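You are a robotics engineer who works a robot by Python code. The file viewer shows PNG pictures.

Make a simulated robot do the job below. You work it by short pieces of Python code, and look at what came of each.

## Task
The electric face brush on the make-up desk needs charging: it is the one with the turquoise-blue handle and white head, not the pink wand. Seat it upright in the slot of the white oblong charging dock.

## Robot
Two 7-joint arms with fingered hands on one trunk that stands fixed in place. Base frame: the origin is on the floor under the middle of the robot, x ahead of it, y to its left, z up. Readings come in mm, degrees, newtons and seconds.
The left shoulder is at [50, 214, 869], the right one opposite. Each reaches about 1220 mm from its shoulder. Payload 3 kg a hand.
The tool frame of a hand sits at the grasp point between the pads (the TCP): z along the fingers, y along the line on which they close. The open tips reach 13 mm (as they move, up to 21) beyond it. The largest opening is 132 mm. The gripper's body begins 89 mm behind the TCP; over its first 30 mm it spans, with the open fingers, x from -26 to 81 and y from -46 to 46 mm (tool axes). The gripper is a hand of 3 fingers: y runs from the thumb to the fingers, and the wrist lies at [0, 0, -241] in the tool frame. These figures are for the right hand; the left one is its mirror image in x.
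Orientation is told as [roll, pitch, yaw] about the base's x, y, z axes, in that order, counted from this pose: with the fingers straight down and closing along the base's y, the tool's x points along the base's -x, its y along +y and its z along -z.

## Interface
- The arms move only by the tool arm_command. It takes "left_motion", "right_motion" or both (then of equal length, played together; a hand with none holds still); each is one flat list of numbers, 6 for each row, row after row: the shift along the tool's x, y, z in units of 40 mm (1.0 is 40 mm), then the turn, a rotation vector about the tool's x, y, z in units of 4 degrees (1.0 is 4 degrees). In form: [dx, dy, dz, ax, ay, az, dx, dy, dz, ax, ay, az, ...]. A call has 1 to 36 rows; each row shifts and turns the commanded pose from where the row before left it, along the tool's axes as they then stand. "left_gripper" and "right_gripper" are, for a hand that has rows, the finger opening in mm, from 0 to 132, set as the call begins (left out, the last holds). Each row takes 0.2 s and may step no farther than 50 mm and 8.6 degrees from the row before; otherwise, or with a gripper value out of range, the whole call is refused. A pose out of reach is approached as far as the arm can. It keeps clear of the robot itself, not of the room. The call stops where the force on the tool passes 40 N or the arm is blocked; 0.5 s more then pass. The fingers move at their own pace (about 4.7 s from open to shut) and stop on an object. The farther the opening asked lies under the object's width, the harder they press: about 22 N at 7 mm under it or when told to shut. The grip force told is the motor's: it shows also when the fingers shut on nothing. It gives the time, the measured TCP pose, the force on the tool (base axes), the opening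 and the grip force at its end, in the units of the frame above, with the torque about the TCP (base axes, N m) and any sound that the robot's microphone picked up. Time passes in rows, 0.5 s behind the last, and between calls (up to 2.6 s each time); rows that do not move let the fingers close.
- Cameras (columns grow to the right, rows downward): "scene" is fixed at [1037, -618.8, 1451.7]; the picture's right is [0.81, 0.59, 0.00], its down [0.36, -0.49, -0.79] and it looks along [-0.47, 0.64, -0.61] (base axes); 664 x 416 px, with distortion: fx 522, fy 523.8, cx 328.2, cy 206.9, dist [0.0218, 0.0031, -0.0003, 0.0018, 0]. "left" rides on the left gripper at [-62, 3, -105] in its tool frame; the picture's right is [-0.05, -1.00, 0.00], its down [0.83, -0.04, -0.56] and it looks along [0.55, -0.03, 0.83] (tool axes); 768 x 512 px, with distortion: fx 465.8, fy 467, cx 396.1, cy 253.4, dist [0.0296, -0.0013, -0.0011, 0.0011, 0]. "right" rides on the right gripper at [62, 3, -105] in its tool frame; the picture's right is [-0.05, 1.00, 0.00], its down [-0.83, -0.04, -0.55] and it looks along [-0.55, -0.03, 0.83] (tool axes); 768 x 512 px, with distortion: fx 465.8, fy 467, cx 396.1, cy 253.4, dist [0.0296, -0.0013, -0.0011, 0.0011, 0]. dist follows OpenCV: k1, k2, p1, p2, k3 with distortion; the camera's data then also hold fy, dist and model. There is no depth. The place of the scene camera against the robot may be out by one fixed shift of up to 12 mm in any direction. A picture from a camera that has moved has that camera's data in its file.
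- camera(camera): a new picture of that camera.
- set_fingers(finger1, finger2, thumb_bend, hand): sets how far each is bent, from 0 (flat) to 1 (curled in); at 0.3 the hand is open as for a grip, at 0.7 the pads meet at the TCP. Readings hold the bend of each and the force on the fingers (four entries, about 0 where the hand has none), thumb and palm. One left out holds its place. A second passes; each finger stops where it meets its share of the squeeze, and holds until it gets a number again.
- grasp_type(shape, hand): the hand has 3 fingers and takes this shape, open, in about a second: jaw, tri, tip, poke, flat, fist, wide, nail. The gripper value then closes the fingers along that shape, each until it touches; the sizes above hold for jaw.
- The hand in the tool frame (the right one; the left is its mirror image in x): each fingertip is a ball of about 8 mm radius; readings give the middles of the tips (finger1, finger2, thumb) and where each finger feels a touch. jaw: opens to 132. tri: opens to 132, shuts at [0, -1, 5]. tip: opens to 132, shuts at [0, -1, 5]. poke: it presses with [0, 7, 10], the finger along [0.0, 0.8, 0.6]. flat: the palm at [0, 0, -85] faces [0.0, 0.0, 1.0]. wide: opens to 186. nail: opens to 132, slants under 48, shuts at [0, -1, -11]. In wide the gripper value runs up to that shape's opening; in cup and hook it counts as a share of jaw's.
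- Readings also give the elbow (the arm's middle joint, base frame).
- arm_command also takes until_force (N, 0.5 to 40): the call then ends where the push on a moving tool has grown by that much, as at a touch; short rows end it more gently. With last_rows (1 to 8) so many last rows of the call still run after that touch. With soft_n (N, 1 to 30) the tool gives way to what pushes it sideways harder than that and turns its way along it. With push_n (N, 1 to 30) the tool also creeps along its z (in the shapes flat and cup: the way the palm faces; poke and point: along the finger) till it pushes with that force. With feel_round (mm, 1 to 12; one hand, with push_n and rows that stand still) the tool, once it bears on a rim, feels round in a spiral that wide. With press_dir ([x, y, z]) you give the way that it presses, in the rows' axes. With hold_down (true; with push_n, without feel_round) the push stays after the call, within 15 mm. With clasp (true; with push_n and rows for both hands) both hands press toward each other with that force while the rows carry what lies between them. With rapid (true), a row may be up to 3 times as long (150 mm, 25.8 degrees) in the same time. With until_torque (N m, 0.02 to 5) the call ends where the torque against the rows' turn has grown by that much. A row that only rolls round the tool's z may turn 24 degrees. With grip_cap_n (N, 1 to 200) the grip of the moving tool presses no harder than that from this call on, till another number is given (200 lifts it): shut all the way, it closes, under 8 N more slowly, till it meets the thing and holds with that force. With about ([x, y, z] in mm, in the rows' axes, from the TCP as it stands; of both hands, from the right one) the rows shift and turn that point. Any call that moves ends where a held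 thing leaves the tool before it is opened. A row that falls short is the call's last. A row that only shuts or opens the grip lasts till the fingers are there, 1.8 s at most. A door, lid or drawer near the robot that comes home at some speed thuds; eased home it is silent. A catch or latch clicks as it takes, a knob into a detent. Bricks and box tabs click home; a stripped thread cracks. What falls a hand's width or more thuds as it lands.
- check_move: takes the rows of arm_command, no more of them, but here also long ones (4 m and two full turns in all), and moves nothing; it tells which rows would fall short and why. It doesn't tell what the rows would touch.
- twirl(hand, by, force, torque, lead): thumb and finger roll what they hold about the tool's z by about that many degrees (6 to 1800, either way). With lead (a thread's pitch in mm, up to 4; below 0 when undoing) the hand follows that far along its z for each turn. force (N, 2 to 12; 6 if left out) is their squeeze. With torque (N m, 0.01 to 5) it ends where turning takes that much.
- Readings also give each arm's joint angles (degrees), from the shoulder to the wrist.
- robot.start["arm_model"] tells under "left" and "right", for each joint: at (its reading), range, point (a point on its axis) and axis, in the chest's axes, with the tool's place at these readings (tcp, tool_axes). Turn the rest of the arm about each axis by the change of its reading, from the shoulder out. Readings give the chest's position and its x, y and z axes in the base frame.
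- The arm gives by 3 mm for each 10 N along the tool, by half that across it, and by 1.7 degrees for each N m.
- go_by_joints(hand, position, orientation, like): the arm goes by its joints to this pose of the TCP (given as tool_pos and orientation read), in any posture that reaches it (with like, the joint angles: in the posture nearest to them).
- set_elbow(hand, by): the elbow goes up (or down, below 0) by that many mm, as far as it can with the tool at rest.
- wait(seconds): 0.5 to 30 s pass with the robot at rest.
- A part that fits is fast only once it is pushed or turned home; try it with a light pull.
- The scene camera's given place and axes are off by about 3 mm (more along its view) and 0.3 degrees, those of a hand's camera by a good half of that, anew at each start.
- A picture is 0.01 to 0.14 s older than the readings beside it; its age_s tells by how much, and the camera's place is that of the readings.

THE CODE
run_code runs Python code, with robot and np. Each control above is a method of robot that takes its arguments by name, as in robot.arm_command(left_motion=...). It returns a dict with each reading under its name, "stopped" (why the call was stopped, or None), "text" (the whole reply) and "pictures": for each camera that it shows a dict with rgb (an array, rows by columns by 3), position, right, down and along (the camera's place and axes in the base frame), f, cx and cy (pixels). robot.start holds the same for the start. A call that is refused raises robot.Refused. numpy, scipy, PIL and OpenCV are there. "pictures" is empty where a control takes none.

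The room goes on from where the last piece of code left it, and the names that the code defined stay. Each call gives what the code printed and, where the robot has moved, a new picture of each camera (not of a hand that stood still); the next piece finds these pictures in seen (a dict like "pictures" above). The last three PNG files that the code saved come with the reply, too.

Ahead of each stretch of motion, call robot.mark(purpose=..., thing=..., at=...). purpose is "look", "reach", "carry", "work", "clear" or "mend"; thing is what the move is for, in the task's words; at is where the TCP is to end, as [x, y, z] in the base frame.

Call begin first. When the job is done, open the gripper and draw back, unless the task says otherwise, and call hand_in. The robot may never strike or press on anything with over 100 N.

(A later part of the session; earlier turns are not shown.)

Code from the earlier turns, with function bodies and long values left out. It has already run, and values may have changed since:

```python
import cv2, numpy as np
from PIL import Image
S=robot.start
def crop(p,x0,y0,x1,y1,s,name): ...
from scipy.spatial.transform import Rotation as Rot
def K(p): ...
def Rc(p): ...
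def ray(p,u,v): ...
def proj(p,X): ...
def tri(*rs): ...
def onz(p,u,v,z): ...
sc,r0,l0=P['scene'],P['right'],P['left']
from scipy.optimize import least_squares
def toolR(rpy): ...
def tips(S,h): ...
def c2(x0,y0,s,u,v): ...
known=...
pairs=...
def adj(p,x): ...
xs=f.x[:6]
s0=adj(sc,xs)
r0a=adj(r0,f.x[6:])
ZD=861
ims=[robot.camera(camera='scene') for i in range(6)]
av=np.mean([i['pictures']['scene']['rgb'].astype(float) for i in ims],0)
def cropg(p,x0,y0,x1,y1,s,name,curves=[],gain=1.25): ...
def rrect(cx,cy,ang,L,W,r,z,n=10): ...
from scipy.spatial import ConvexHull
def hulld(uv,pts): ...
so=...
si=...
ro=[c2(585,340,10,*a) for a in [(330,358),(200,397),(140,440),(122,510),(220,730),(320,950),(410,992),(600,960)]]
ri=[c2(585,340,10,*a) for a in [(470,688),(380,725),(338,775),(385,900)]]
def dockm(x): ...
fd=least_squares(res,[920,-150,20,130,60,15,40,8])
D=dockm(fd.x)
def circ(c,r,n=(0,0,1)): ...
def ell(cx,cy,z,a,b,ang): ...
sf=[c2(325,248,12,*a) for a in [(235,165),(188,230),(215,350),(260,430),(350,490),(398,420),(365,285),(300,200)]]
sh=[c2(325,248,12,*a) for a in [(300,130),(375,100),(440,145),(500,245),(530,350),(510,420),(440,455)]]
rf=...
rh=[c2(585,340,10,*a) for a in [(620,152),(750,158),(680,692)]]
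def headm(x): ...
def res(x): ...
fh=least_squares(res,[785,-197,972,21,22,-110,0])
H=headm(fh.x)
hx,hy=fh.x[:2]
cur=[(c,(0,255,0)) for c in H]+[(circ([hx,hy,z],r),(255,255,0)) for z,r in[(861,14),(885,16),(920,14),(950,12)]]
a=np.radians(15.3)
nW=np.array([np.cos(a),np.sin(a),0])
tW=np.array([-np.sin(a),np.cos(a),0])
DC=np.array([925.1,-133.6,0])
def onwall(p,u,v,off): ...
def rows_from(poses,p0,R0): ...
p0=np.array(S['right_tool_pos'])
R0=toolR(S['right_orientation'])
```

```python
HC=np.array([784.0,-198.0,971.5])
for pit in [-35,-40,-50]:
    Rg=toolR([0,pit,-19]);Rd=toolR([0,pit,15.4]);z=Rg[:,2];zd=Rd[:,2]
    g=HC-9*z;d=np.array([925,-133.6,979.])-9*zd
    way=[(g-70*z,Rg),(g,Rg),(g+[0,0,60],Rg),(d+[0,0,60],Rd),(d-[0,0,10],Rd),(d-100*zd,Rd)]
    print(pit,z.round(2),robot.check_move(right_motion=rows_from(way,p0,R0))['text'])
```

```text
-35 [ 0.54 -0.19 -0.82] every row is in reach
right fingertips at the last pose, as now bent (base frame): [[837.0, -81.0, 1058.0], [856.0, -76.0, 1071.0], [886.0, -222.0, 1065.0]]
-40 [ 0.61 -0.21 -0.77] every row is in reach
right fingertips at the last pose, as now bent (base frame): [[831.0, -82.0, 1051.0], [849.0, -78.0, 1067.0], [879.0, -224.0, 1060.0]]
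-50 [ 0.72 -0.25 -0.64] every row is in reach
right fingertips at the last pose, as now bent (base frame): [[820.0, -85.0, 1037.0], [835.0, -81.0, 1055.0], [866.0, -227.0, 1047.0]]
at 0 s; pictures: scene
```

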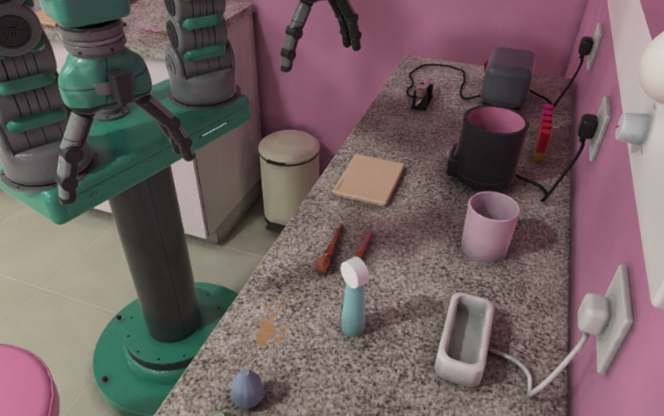

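```python
from scipy.spatial.transform import Slerp
from math import comb
def bez(C,t):
    C=np.array(C,float);n=len(C)-1
    return sum(comb(n,i)*(1-t)**(n-i)*t**i*C[i] for i in range(n+1))
def ease(t): return t*t*(3-2*t)
def path(C,Ra,Rb,n,r0=0.,r1=1.):
    ts=np.linspace(0,1,400);Q=np.array([bez(C,t) for t in ts]);s=np.r_[0,np.cumsum(np.linalg.norm(np.diff(Q,axis=0),axis=1))];s/=s[-1]
    sl=Slerp([0,1],Rot.from_matrix([Ra,Rb]));out=[]
    for i in range(1,n+1):
        e=ease(i/n);out.append((bez(C,np.interp(e,s,ts)),sl(np.clip((e-r0)/(r1-r0),0,1)).as_matrix()))
    return out
def pose(r): return np.array(r['right_tool_pos'],float),toolR(r['right_orientation'])
def show(r):
    print('stopped',r['stopped']);print('\n'.join(l for l in r['text'].split('\n') if not l.startswith('left') and not l.startswith('chest')))
Rg=toolR([0,-40,-19]);zg=Rg[:,2];g=HC-9*zg;pre=g-60*zg
rows=rows_from(path([p0,pre-70*zg,pre],R0,Rg,14),p0,R0)
print(robot.check_move(right_motion=rows)['text'])
robot.mark(purpose='reach',thing='electric face brush',at=[float(v) for v in g])
r=robot.arm_command(right_motion=rows,right_gripper=56);show(r)
```

```text
every row is in reach
right fingertips at the last pose, as now bent (base frame): [[759.0, -111.0, 1013.0], [777.0, -117.0, 1029.0], [719.0, -255.0, 1021.0]]
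stopped None
t: 3.2
right_tool_pos: [741.5, -183.4, 1024.7]
right_orientation: [0.1, -40.1, -19.1]
right_contact_force: [-1.1, 0.6, -0.1]
right_wrist_torque: [0.03, -0.04, 0.02]
right_opening: 56.3
right_finger_force: 0.0
right_shape: jaw
right_bend: [0.53, 0.53, 0.53]
right_finger forces: [0.0, 0.0, 0.0, 0.0, 0.0, 0.1]
right_fingertips: [[12.0, 36.3, 5.6], [-11.6, 36.5, 5.1], [-0.6, -37.4, 3.0]]
right_joint angles: [3.0, 6.9, -15.5, 23.9, 14.0, 8.9, -63.6]
right_elbow: [352.3, -98.2, 1362.0]
right joints allow a turn about the tool's z of: [260.0, -150.0]
at 3 s; pictures: scene, right
```

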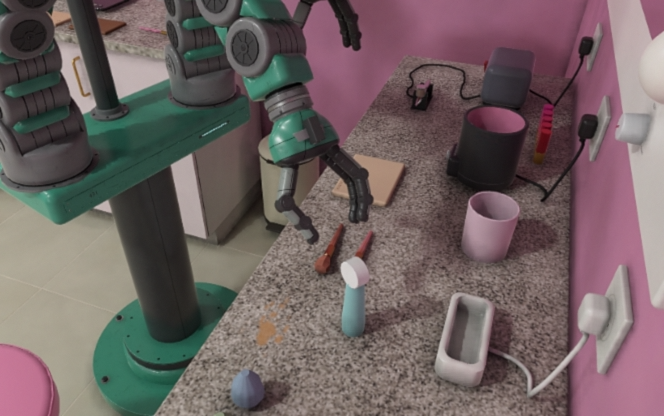

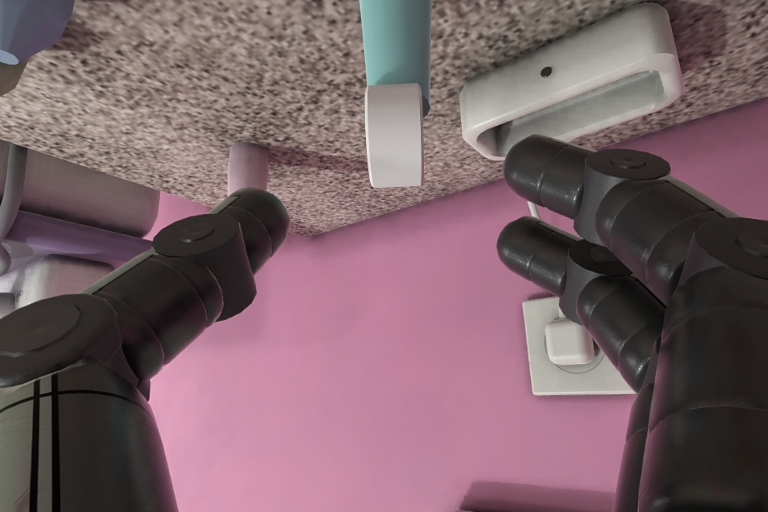

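```python
r1=seen['right'];s1=adj(seen['scene'],xs)
cur=[(c,(0,255,0)) for c in H]+[(circ([hx,hy,z],rr),(255,255,0)) for z,rr in[(920,14),(950,12)]]
cropg(r1,330,0,470,200,5,'a.png',cur)
cropg(r1,440,0,700,180,5,'b.png',[(c,(0,255,255)) for c in D])
cropg(s1,270,180,390,300,8,'c.png',[(t[None],(0,255,0)) for t in tips(r,'right')])
print(proj(r1,tips(r,'right')))
```

```text
[[527.31042498 170.24138373]
 [519.458864   248.77599511]
 [250.4838212  230.58368675]]
at 3 s; pictures: a.png, b.png, c.png
```

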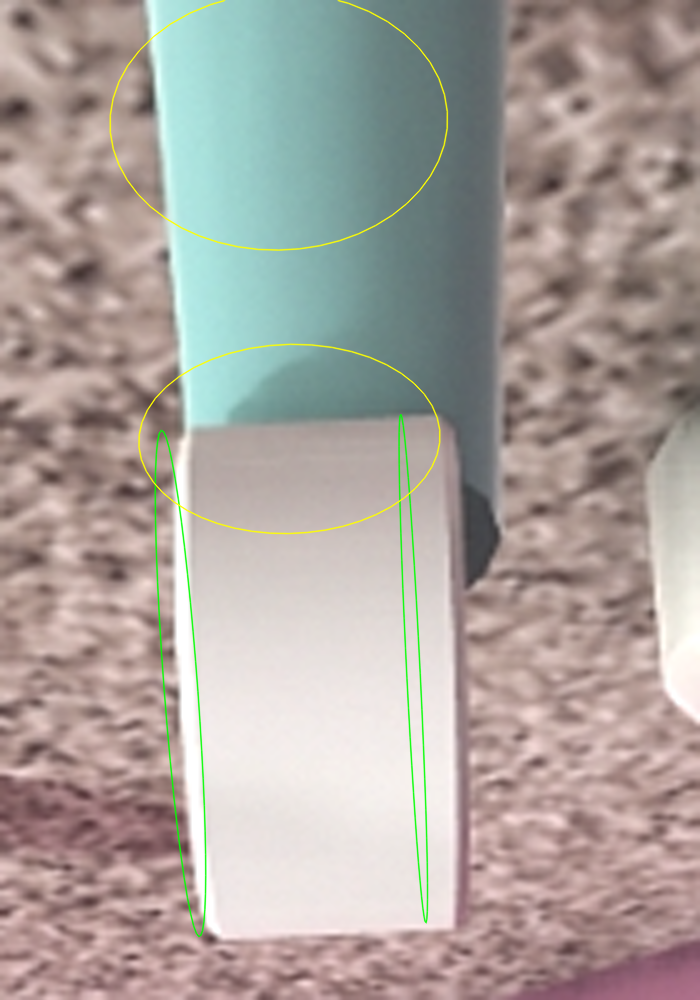

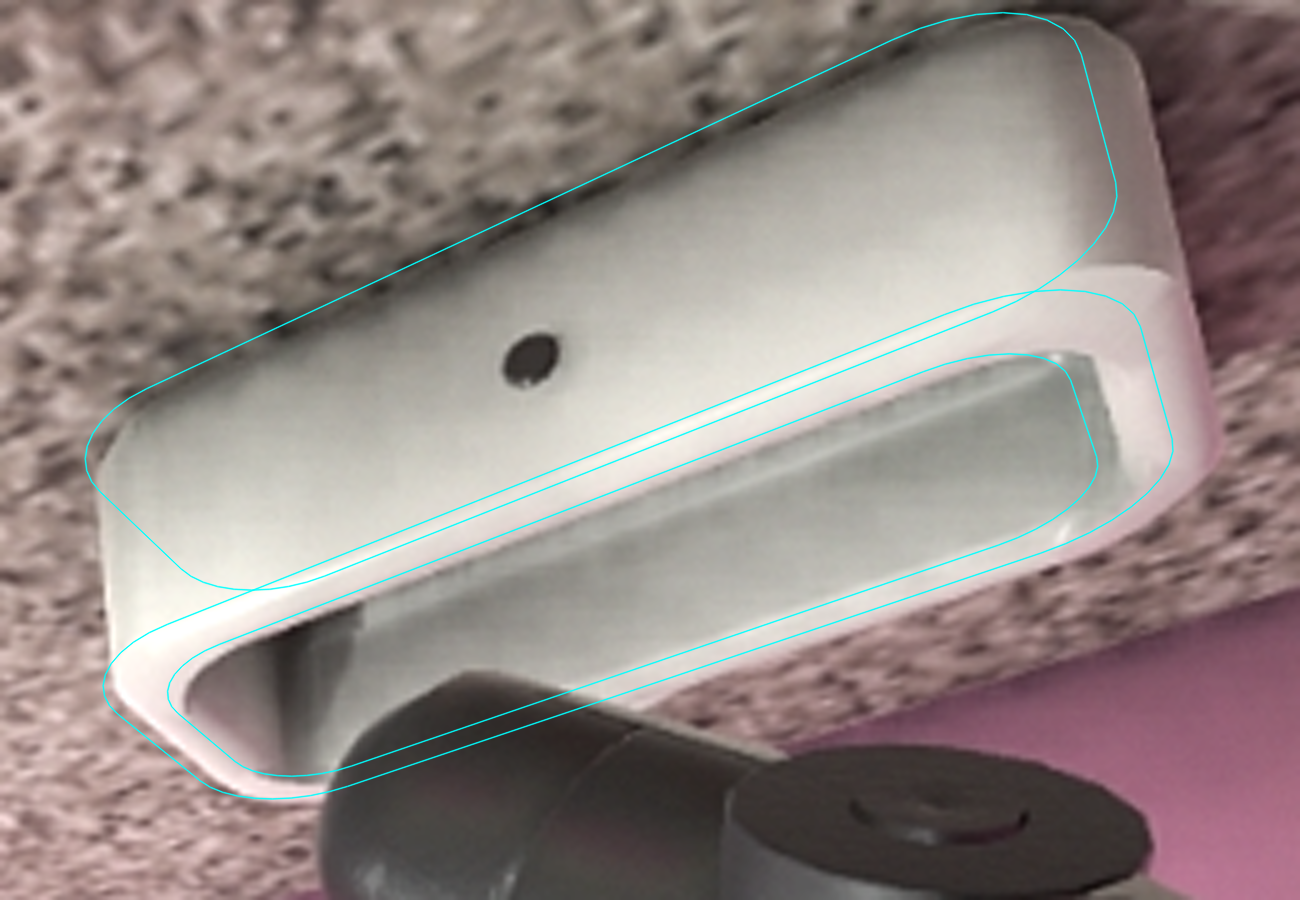

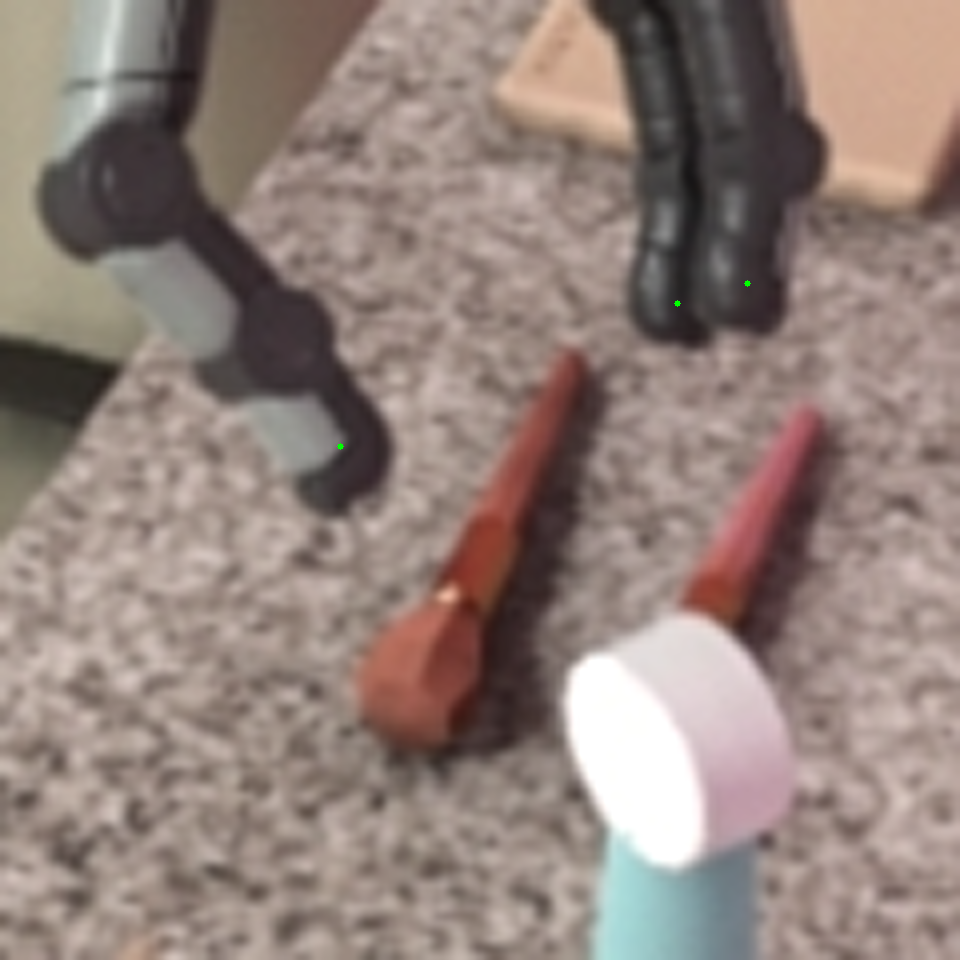

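```python
def adjh(p,x):
    R=Rc(p);return adj(p,np.r_[R@x[:3],R@x[3:6]])
T1=tips(r,'right')
known2=known+[(T1[0],c2(270,180,8,668,303)),(T1[1],c2(270,180,8,742,286)),(T1[2],c2(270,180,8,340,450))]
h1=[c2(330,0,5,*a) for a in [(200,427),(320,421),(440,415),(174,470),(182,700),(201,900),(460,470),(467,700),(469,900),(240,940),(340,934),(440,929)]]
d1o=[c2(440,0,5,*a) for a in [(300,330),(600,195),(900,55),(1030,15),(1120,42),(1165,180),(1223,430),(1190,490),(1050,570),(850,640),(700,685),(290,800),(220,785),(115,685),(98,490),(150,405)]]
d1i=[c2(440,0,5,*a) for a in [(185,700),(230,652),(360,603),(700,470),(950,375),(1070,352),(1105,400),(1122,470)]]
sraw=dict(sc);sraw['rgb']=s0['rgb']
def resall(x):
    s=adj(sraw,x[:6]);ra=adj(adjh(r0,x[6:12]),x[12:18]);rb=adj(adjh(r1,x[6:12]),x[18:24]);zd=x[24];o=[]
    for X,uv in known2:o+=list((proj(s,X)[0]-uv)/0.8)
    for k,(a,b) in enumerate(pairs):
        o1,d1=ray(s,*a);o2,d2=ray(ra,*b);n=np.cross(d1,d2);o.append((o1-o2)@n/np.linalg.norm(n)/0.7)
        if k in(0,1,2,3,6):
            t=np.linalg.lstsq(np.c_[d1,-d2],o2-o1,rcond=None)[0];o.append(((o1+t[0]*d1)[2]-zd)/.7)
    o+=list(x[:3]/7)+list(x[3:6]/.25)+list(x[6:9]/1.2)+list(x[9:12]/.15)+list(x[12:15]/.3)+list(x[15:18]/.08)+list(x[18:21]/.3)+list(x[21:24]/.08)
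    a,b=headm(np.r_[x[25:31],0]);ab=np.r_[a,b]
    o+=list(np.r_[hulld(proj(s,a),sf),hulld(proj(s,ab),sh),hulld(proj(ra,a),rf),hulld(proj(ra,ab),rh),hulld(proj(rb,ab),h1)]/.9)
    b,t,i=[c+[0,0,zd-ZD] for c in dockm(x[31:39])];bt=np.r_[b,t]
    o+=list(np.r_[hulld(proj(s,bt),so),hulld(proj(s,i),si),hulld(proj(ra,bt),ro),hulld(proj(ra,i),ri),hulld(proj(rb,bt),d1o),hulld(proj(rb,i),d1i)]/1.)
    return np.array(o)
x0=np.r_[xs,np.zeros(18),861,fh.x[:6],fd.x]
fa=least_squares(resall,x0);X=fa.x
np.set_printoptions(suppress=True,linewidth=150)
print(X[:12].round(2),X[12:24].round(2),X[24],X[25:31].round(1),X[31:].round(1),np.sqrt(np.mean(fa.fun**2)),sep='\n')
xs2=X[:6];xh=X[6:12]
H2=headm(np.r_[X[25:31],0]);D2=[c+[0,0,X[24]-ZD] for c in dockm(X[31:39])]
rb=adj(adjh(r1,xh),X[18:24])
cropg(rb,330,0,700,200,3,'a.png',[(c,(0,255,0)) for c in H2]+[(c,(0,255,255)) for c in D2])
cropg(adj(sraw,xs2),325,248,520,395,6,'b.png',[(c,(0,255,0)) for c in H2]+[(c,(0,255,255)) for c in D2])
```

```text
[ 6.16  0.65  2.88  0.17 -0.19 -0.06  0.22 -1.09  0.57  0.11  0.   -0.18]
[ 0.16  0.12  0.05  0.02 -0.06  0.02 -0.09 -0.11 -0.2  -0.03  0.1  -0.02]
859.5212389350409
[ 784.  -196.2  969.9   18.9   19.8 -109.2]
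[ 925.9 -130.7   15.4  130.    60.3   17.3   37.2    8.5]
0.5716243355515913
at 3 s; pictures: a.png, b.png
```

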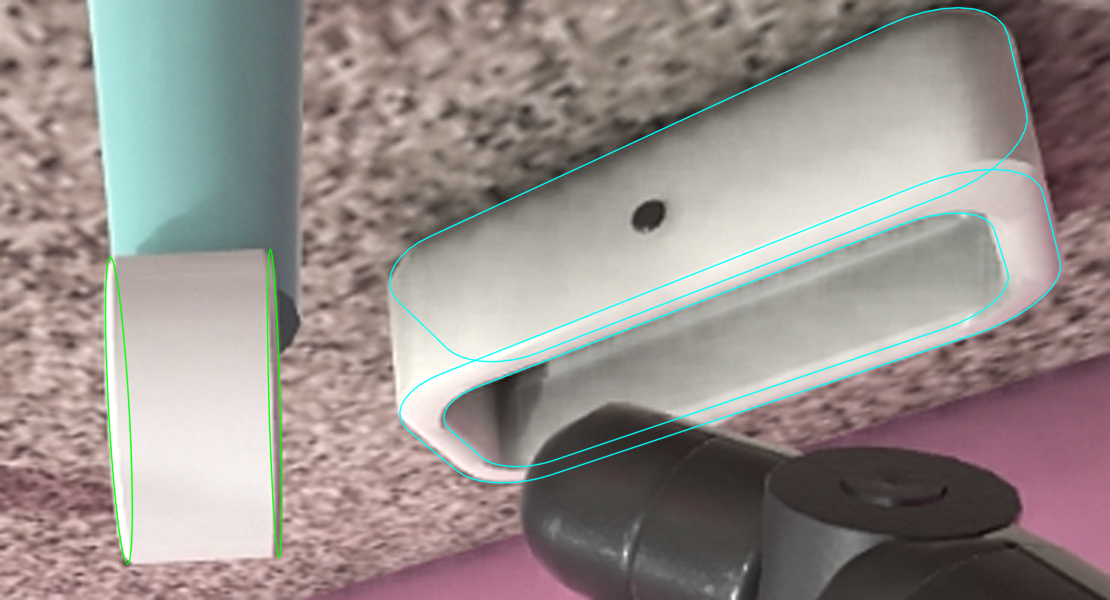

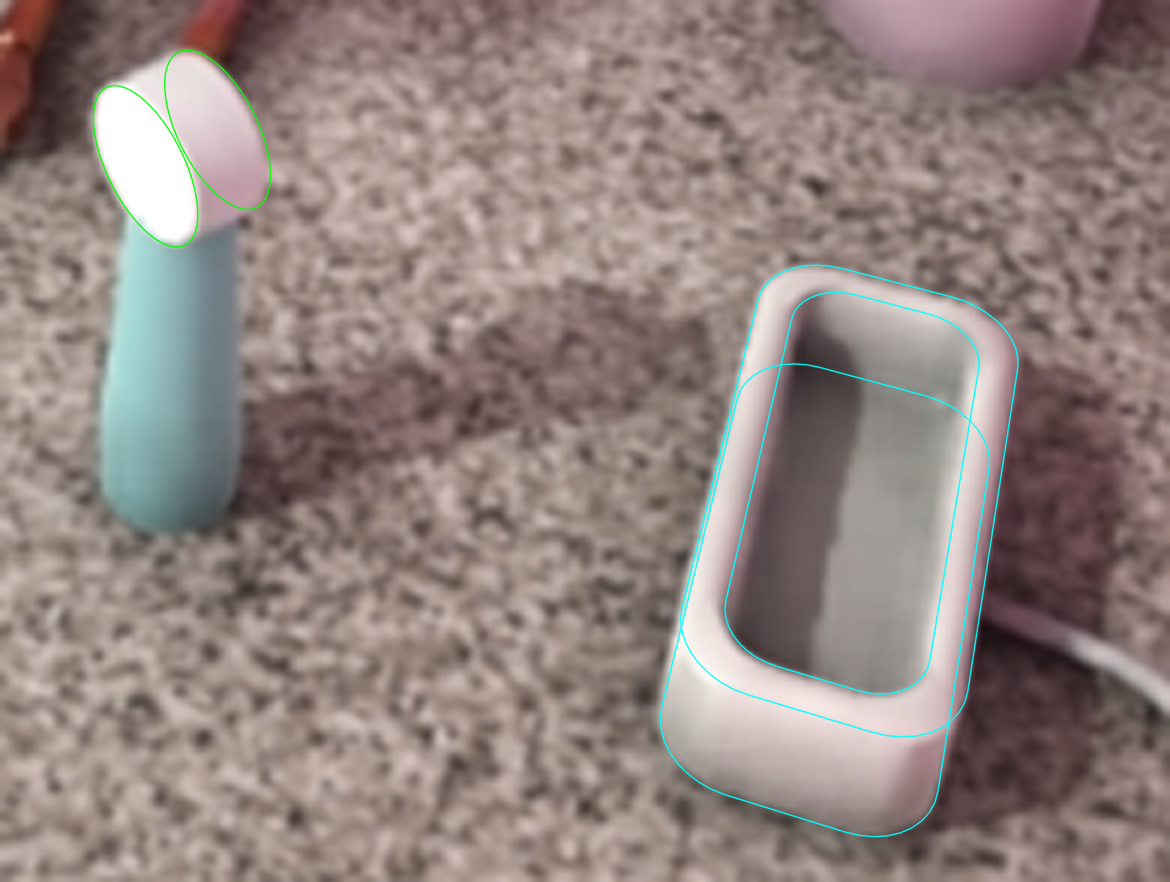

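```python
HC=X[25:28].copy();ZD2=X[24]
g=HC-4.3*zg+0.5*Rg[:,1]+[0,0,0.5]
pc,Rcur=pre,Rg
rows=rows_from(path([pc,g-25*zg,g],Rg,Rg,8),pc,Rg)
robot.mark(purpose='reach',thing='electric face brush',at=[float(v) for v in g])
r=robot.arm_command(right_motion=rows,right_gripper=38);show(r)
if r['stopped'] is None and np.linalg.norm(pose(r)[0]-g)<2.5:
    r=robot.arm_command(right_motion=[0.]*6*5,right_gripper=0,grip_cap_n=12);show(r)
```

```text
stopped None
t: 5.1
right_tool_pos: [780.5, -194.5, 974.4]
right_orientation: [0.1, -39.9, -19.0]
right_contact_force: [0.2, -0.4, -0.4]
right_wrist_torque: [0.02, 0.01, -0.02]
right_opening: 37.1
right_finger_force: 0.1
right_shape: jaw
right_bend: [0.59, 0.59, 0.58]
right_finger forces: [0.0, 0.0, 0.1, 0.1, 0.1, 0.0]
right_fingertips: [[12.0, 27.5, 6.5], [-10.7, 26.4, 5.4], [0.0, -28.0, 4.1]]
right_joint angles: [6.3, 9.5, -16.6, 22.7, 13.1, 7.7, -61.8]
right_elbow: [397.2, -104.4, 1327.1]
right joints allow a turn about the tool's z of: [250.0, -150.0]
stopped None
t: 7.3
right_tool_pos: [780.5, -194.4, 974.2]
right_orientation: [0.1, -39.9, -19.0]
right_contact_force: [0.6, -0.1, -0.3]
right_mean force: [0.1, 0.04, 0.15]
right_wrist_torque: [0.04, 0.02, 0.04]
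right_opening: 16.4
right_finger_force: 12.2
right_shape: jaw
right_bend: [0.66, 0.66, 0.64]
right_finger forces: [5.7, 5.6, 0.0, 0.1, 11.5, 0.1]
right_fingertips: [[11.9, 14.5, 4.8], [-11.5, 13.8, 4.8], [-0.4, -17.2, 3.5]]
right_touch: [[11.3, 8.9, 6.2], [-11.1, 8.6, 4.9], [-0.5, -11.3, 5.0]]
right_joint angles: [6.3, 9.5, -16.5, 22.7, 13.1, 7.6, -61.8]
right_elbow: [397.2, -104.4, 1327.1]
right joints allow a turn about the tool's z of: [250.0, -150.0]
at 7 s; pictures: scene, right
```

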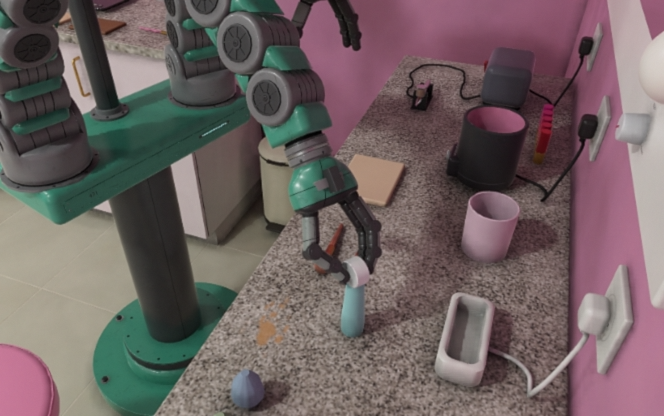

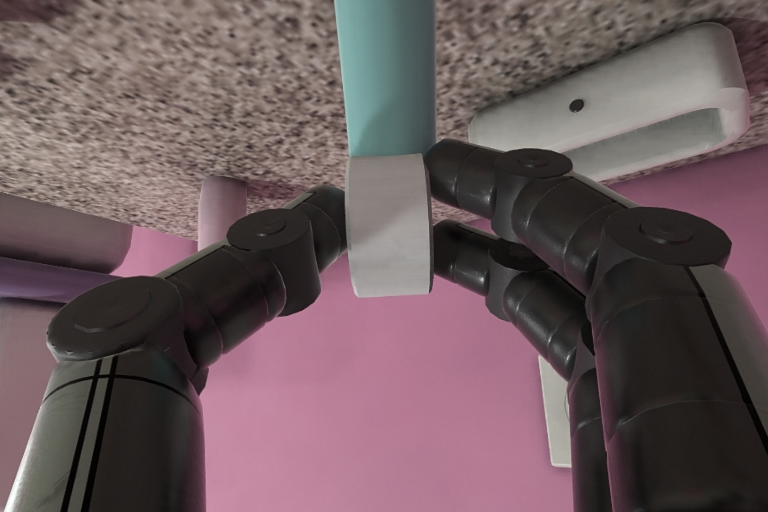

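```python
pg,Rgm=pose(r);r2=seen['right'];s2=seen['scene']
base0=np.array([HC[0],HC[1],ZD2])+2.0*Rg[:,1]
bt=Rgm.T@(base0-pg);ut=Rgm.T@np.array([0,0,1.])
Rd=toolR([0,-40,15.4]);zd=Rd[:,2]
DC=np.array([X[31],X[32],0.]);RIM=ZD2+X[37]
above=DC+[0,0,RIM+14]-Rd@bt
mid=above+(g-above)*[.35,.35,0]+[0,0,28]
pp=path([g,g+[0,0,75],mid,above],Rg,Rd,16,0.12,0.97)
for q,Q in pp:
    b=q+Q@bt;print(round((b-DC)@nW),round(b[2]-RIM),end=' | ')
rows=rows_from(pp,g,Rg)
ck=robot.check_move(right_motion=rows)['text'];print(ck)
seat=DC+[0,0,ZD2+6]-Rd@bt
if ck.startswith('every'):
    robot.mark(purpose='carry',thing='electric face brush',at=[float(v) for v in seat])
    r=robot.arm_command(right_motion=rows);show(r);print(above)
```

```text
-152 -36 | -152 -29 | -150 -20 | -146 -8 | -138 4 | -126 14 | -110 22 | -93 27 | -75 30 | -58 29 | -42 28 | -28 25 | -16 21 | -7 18 | -2 15 | 0 14 | every row is in reach
right fingertips at the last pose, as now bent (base frame): [[912.0, -121.0, 1014.0], [930.0, -116.0, 1029.0], [929.0, -149.0, 1022.0]]
stopped None
t: 10.8
right_tool_pos: [922.3, -132.7, 1026.0]
right_orientation: [0.5, -40.0, 15.2]
right_contact_force: [-0.2, 0.0, -1.9]
right_wrist_torque: [0.02, 0.01, -0.03]
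right_opening: 16.4
right_finger_force: 11.5
right_shape: jaw
right_bend: [0.66, 0.66, 0.64]
right_finger forces: [5.8, 5.5, 0.0, 0.0, 11.2, 0.1]
right_fingertips: [[11.9, 14.5, 4.8], [-11.5, 13.8, 4.8], [-0.4, -17.2, 3.5]]
right_touch: [[11.4, 9.9, 6.5], [-11.0, 7.6, 4.4], [0.2, -11.6, 4.0]]
right_joint angles: [-6.9, 16.6, 3.5, 11.7, 8.1, 15.0, -109.2]
right_elbow: [501.0, -197.5, 1295.9]
right joints allow a turn about the tool's z of: [280.0, -60.0]
[ 922.33086382 -133.05949793 1025.36261396]
at 11 s; pictures: scene, right
```

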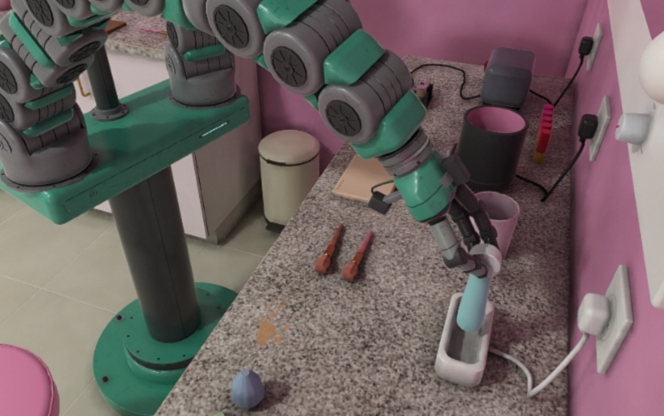

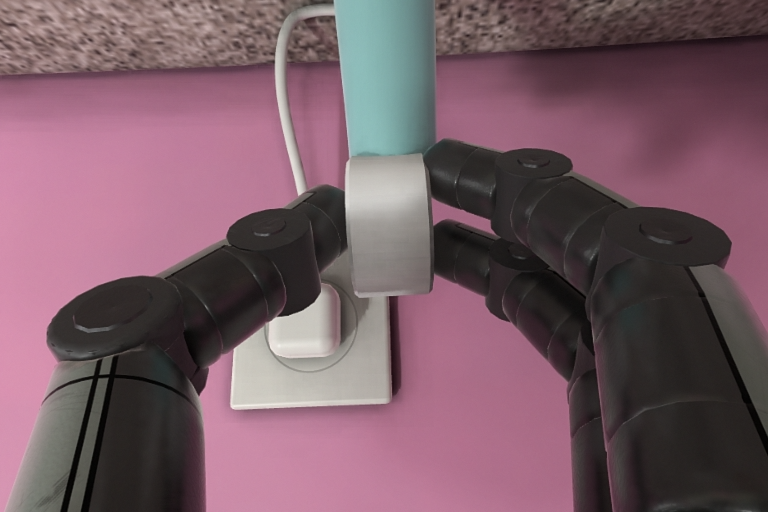

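```python
def avg_scene(n=5):
    ps=[robot.camera(camera='scene')['pictures']['scene'] for i in range(n)]
    q=adj(ps[0],xs2);q['rgb']=np.mean([p['rgb'].astype(float) for p in ps],0).round().astype(np.uint8);return q
s3=avg_scene();pa,Ra=pose(r)
prof=[(0,14),(6,16),(24,16.5),(60,14),(90,12)]
def hm(b,u): return [(circ(b+u*h,rr,u),(255,255,0)) for h,rr in prof]
b=pa+Ra@bt;u=Ra@ut;print(b,u,(b-DC)@nW,(b-DC)@tW)
cl=np.array([DC+tW*t+[0,0,b[2]] for t in(-60,60)])
cropg(s3,420,235,520,390,8,'a.png',hm(b,u)+[(D2[2],(0,255,255)),(cl,(255,0,0))],gain=1.1)
cropg(adj(s2,xs2),320,240,390,345,10,'b.png',hm(base0,np.array([0,0,1.])),gain=1.1)
```

```text
[ 925.64713946 -129.61508897  911.33766675] [-0.00026845 -0.00562287  0.99998416] 0.06147987910874312 1.1300273807086727
at 11 s; pictures: a.png, b.png
```

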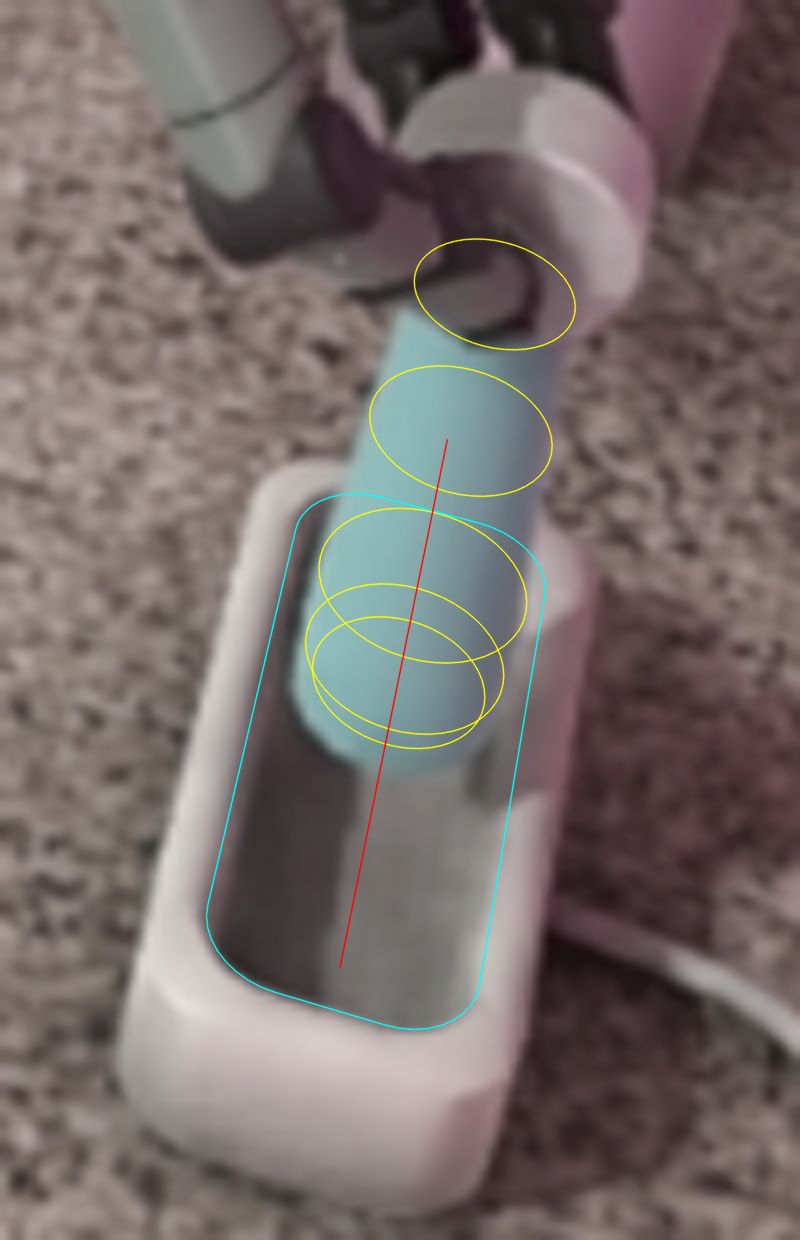

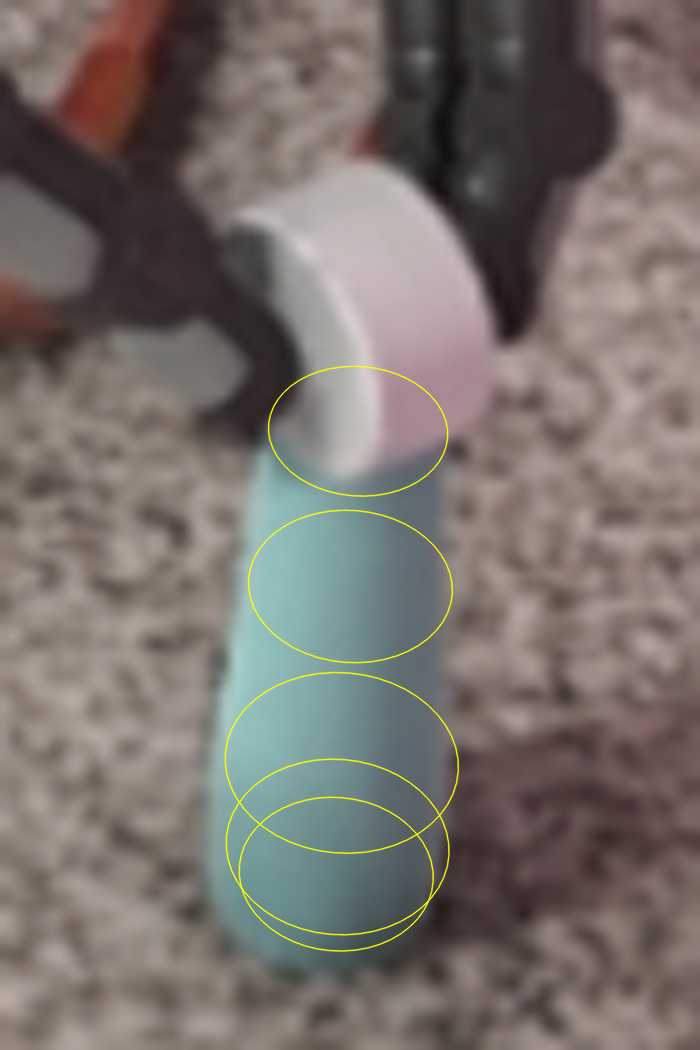

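```python
fl=[]
for uv in [(400,618),(700,500),(950,402)]:
    o,d=ray(rb,*c2(440,0,5,*uv));Xf=o+d*((DC@nW+20)-o@nW)/(d@nW);fl.append(Xf[2]-ZD2)
print('floor over desk',fl)
fz=float(np.clip(np.mean(fl),4,12))
Rs=Rot.from_rotvec(nW*np.radians(1.3)).as_matrix()@Rd
tot=b[2]-ZD2-fz
steps=[2,4]+[5]*20
dz=[];c=0
for s_ in steps:
    if c+s_>tot-7:break
    c+=s_;dz.append(c)
while c+2.5<tot-2.5: c+=2.5;dz.append(c)
while c<tot+7: c+=1.0;dz.append(c)
sl=Slerp([0,1],Rot.from_matrix([Rd,Rs]))
pp=[(above+0.7*nW*min(1,c/12)-[0,0,c],sl(min(1,c/16)).as_matrix()) for c in dz]
print(len(pp),tot)
robot.mark(purpose='carry',thing='electric face brush',at=[float(v) for v in above+0.7*nW-[0,0,tot]])
r=robot.arm_command(right_motion=rows_from(pp,above,Rd),until_force=3.5);show(r)
pa,Ra=pose(r);print('base over desk',(pa+Ra@bt)[2]-ZD2)
```

```text
floor over desk [np.float64(15.916478987484652), np.float64(14.99337095363012), np.float64(14.418003637269408)]
20 39.8164278180526
stopped stopped in row 15 (right hand): the force on the tool changed by as much as was asked; the commanded pose now lies on the row's line, as far along as the tool got
t: 14.3
right_tool_pos: [921.5, -133.3, 987.7]
right_orientation: [1.8, -40.2, 14.4]
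right_contact_force: [0.0, -1.2, 0.0]
right_wrist_torque: [0.0, 0.03, 0.03]
right_opening: 15.6
right_finger_force: 12.2
right_shape: jaw
right_bend: [0.66, 0.66, 0.64]
right_finger forces: [6.1, 5.4, 0.0, 0.0, 11.4, 0.0]
right_fingertips: [[11.9, 14.5, 4.8], [-11.5, 13.8, 4.8], [-0.4, -17.2, 3.5]]
right_touch: [[11.6, 9.5, 5.5], [-10.9, 8.3, 6.1], [0.3, -11.9, 3.6]]
right_joint angles: [-7.8, 17.0, 4.5, 12.8, 9.5, 13.1, -111.6]
right_elbow: [508.8, -201.3, 1280.1]
right joints allow a turn about the tool's z of: [280.0, -60.0]
stopped in row 15 (right hand): the force on the tool changed by as much as was asked; the commanded pose now lies on the row's line, as far along as the tool got
base over desk 13.585382737996952
at 14 s; pictures: scene, right
```

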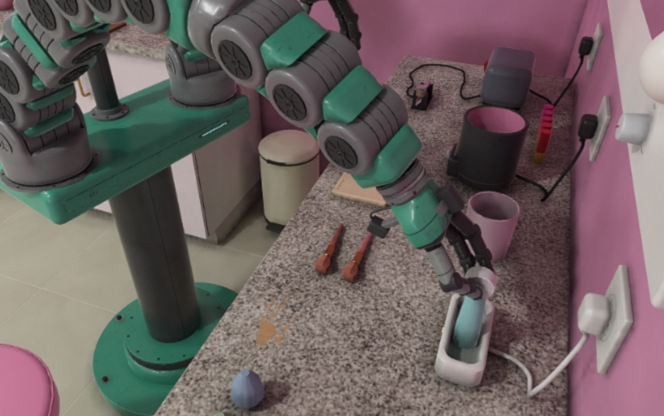

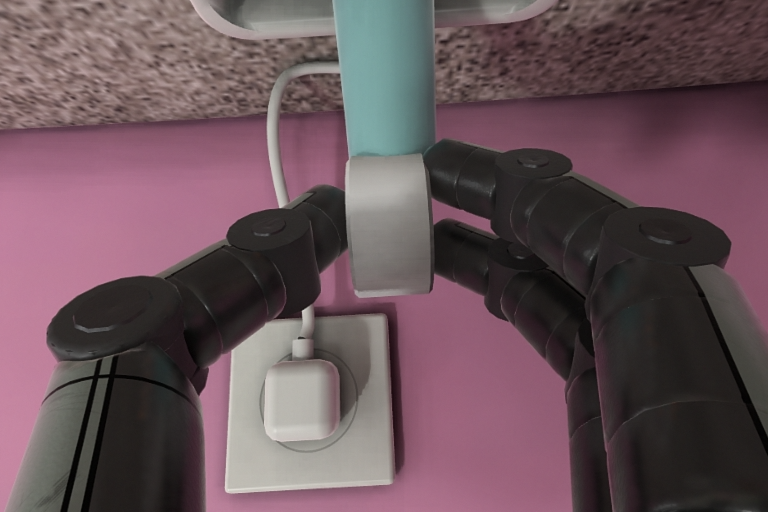

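```python
s4=avg_scene()
b4=DC+[0,0,ZD2+14]
cropg(s4,420,250,520,390,8,'a.png',hm(b4,np.array([0,0,1.]))+[(D2[2],(0,255,255))],gain=1.2)
cropg(s4,420,250,520,390,8,'b.png',gain=1.3)
```

```text
at 14 s; pictures: a.png, b.png
```

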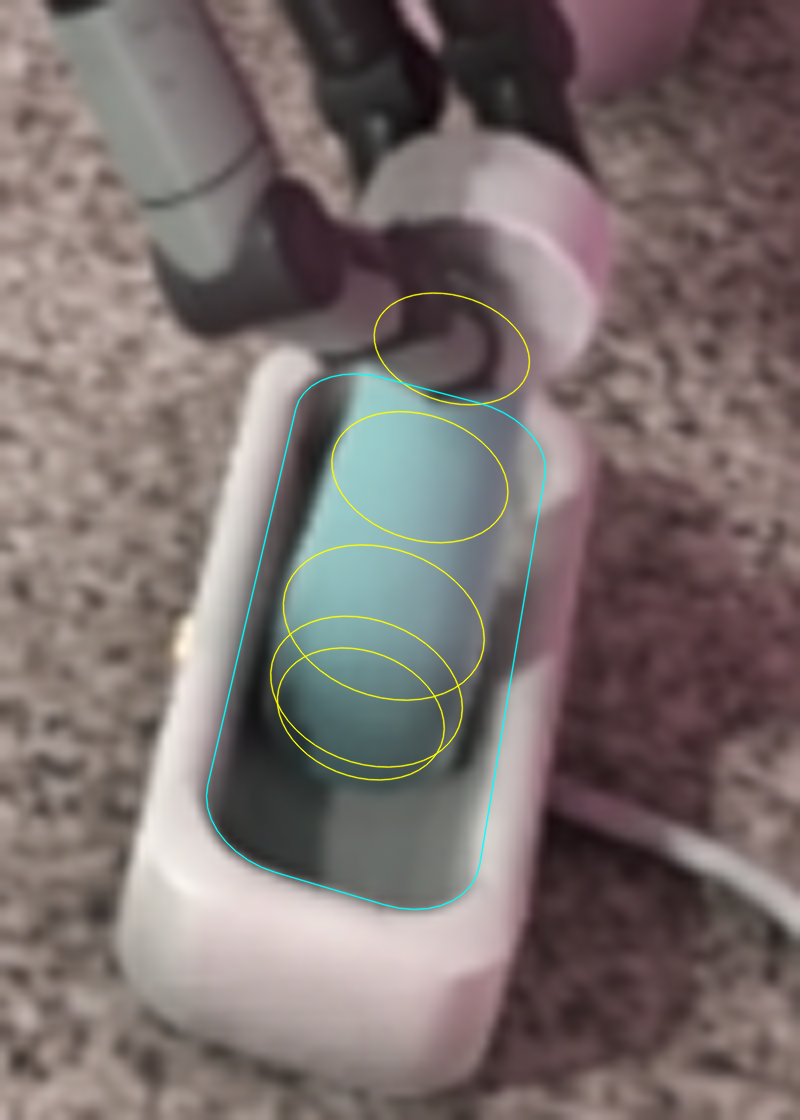

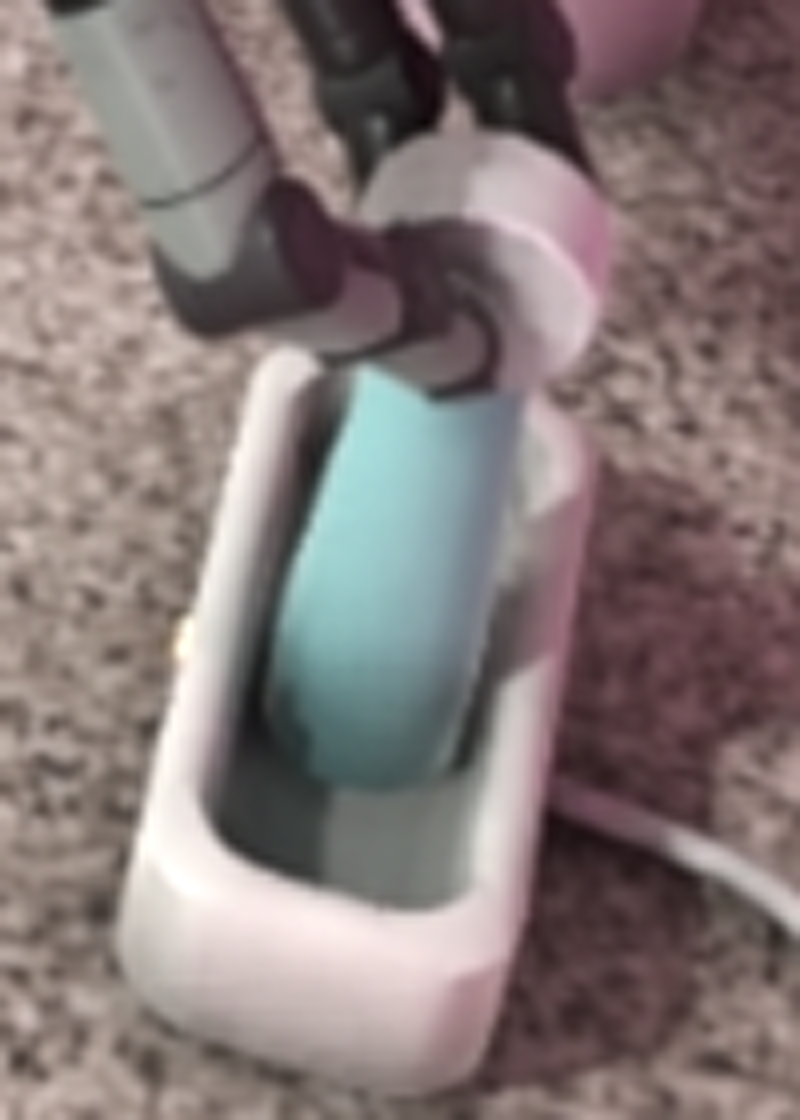

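```python
pa,Ra=pose(r)
end=pa-175*nW+[0,0,70]
pp=[(pa,Ra)]*5+path([pa,pa-75*Ra[:,2],end],Ra,Ra,12)
rows=rows_from(pp,pa,Ra)
ck=robot.check_move(right_motion=rows)['text'];print(ck)
if ck.startswith('every'):
    robot.mark(purpose='clear',thing='electric face brush',at=[float(v) for v in end])
    r=robot.arm_command(right_motion=rows,right_gripper=100);show(r)
    s5=avg_scene()
    cropg(s5,420,250,520,390,8,'a.png',hm(b4,np.array([0,0,1.]))+[(D2[2],(0,255,255))],gain=1.2)
    r5=adjh(robot.camera(camera='right')['pictures']['right'],xh)
    cropg(r5,260,0,500,200,5,'b.png',[(np.array([b4,b4+[0,0,135]]),(255,0,0)),(D2[2],(0,255,255))],gain=1.2)
```

```text
every row is in reach
right fingertips at the last pose, as now bent (base frame): [[744.0, -166.0, 1047.0], [762.0, -161.0, 1062.0], [761.0, -195.0, 1054.0]]
stopped None
t: 19.9
right_tool_pos: [752.3, -178.2, 1058.1]
right_orientation: [1.8, -40.0, 14.2]
right_contact_force: [0.3, 0.7, -0.2]
right_wrist_torque: [-0.01, 0.01, -0.02]
right_opening: 98.1
right_finger_force: 0.1
right_shape: jaw
right_bend: [0.4, 0.4, 0.41]
right_finger forces: [0.0, 0.0, 0.1, 0.0, 0.1, 0.0]
right_fingertips: [[11.9, 57.5, 5.9], [-11.7, 57.6, 5.1], [0.1, -58.8, 3.8]]
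right_joint angles: [-3.5, 6.9, 6.4, 23.3, 4.8, 9.2, -113.6]
right_elbow: [359.3, -252.0, 1388.4]
right joints allow a turn about the tool's z of: [310.0, -90.0]
at 20 s; pictures: scene, right, a.png, b.png
```

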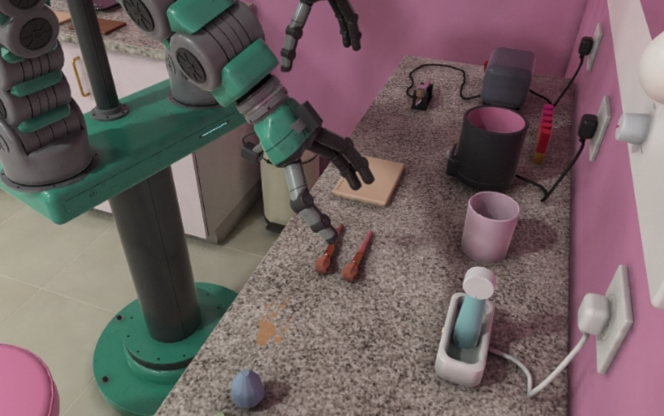

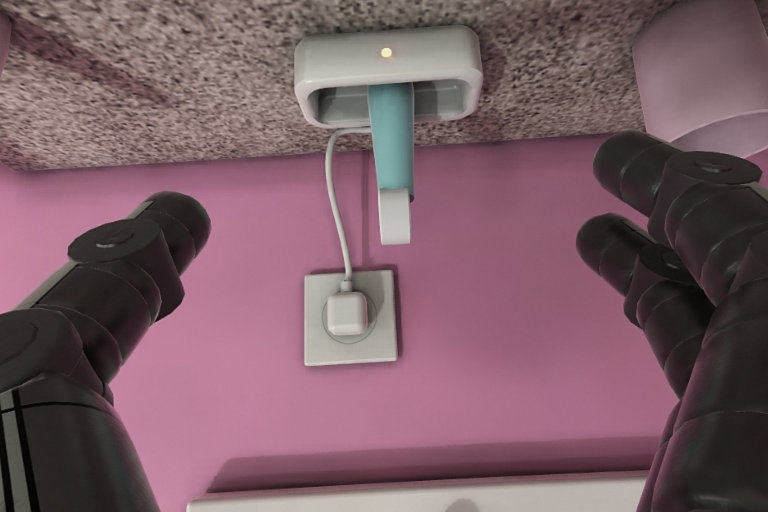

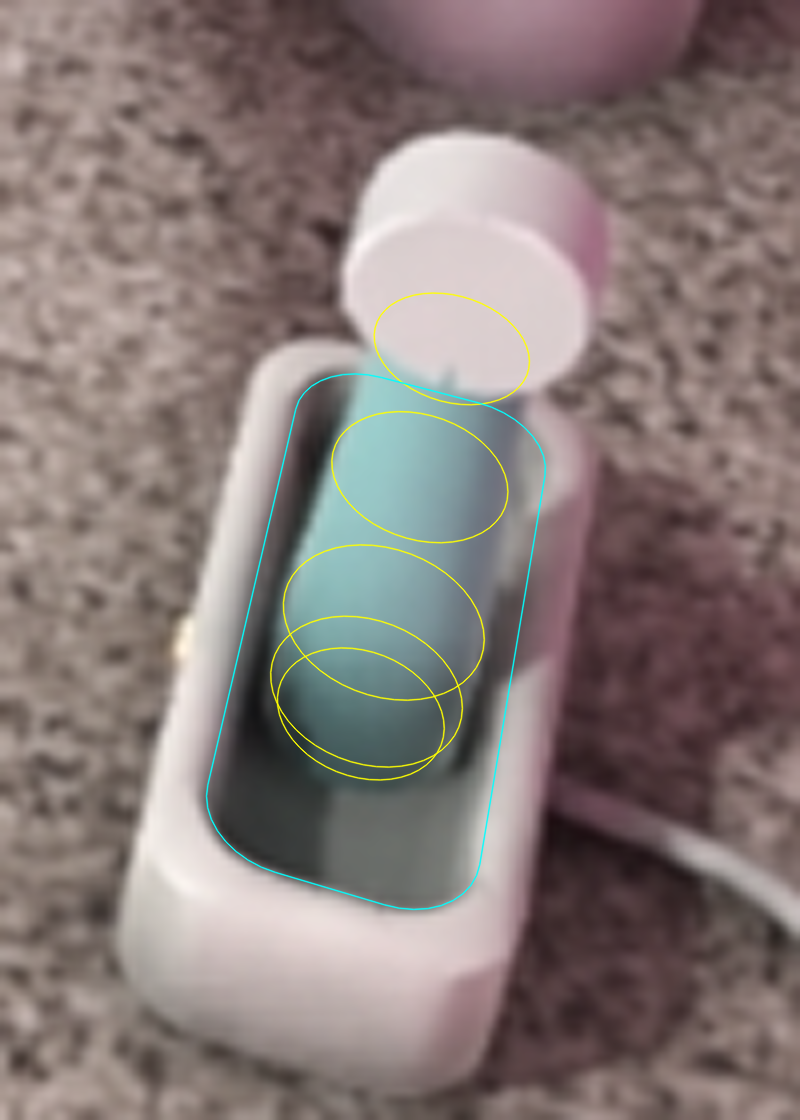

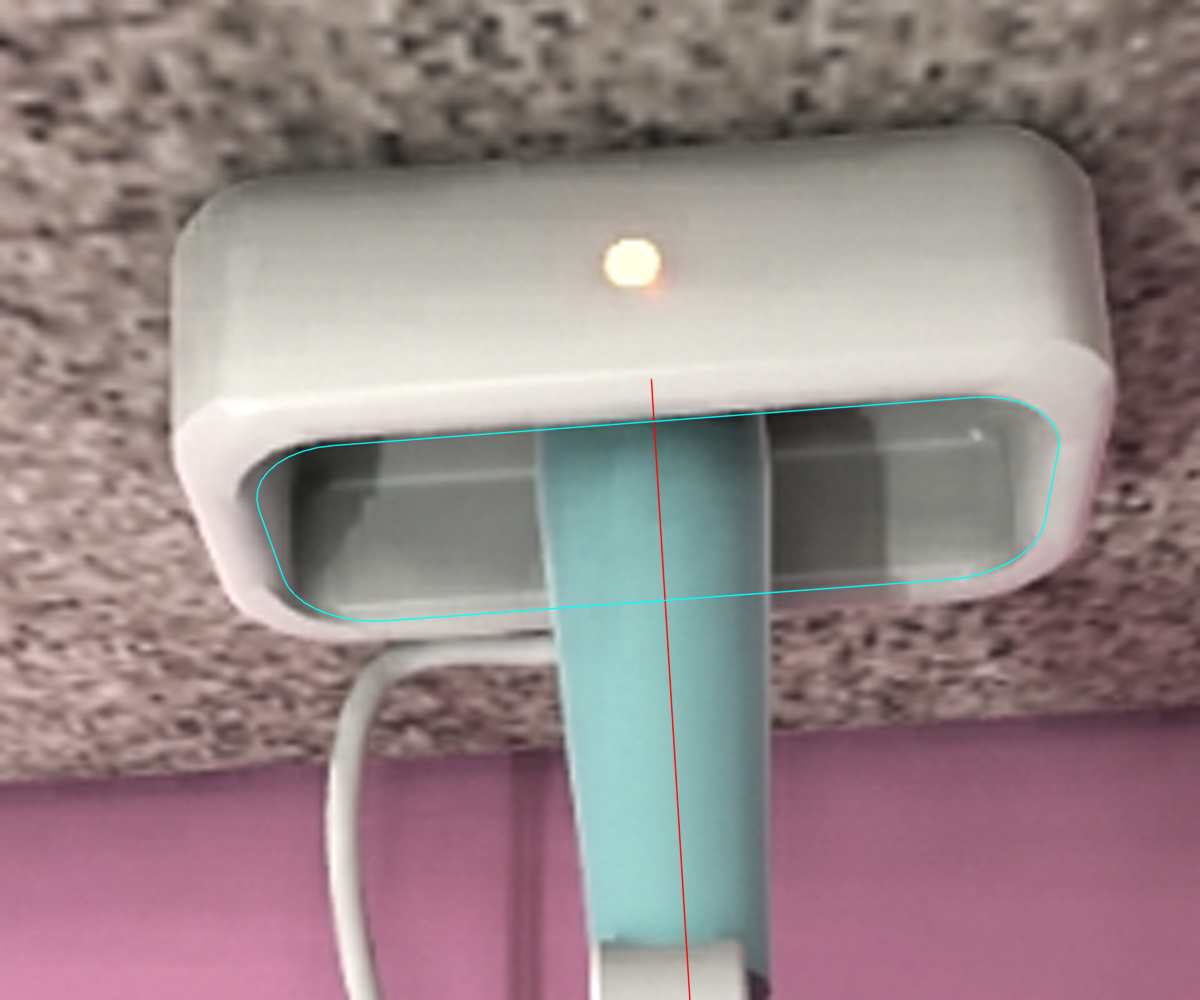

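Request:
hand_in()

```text
Handed in.
```

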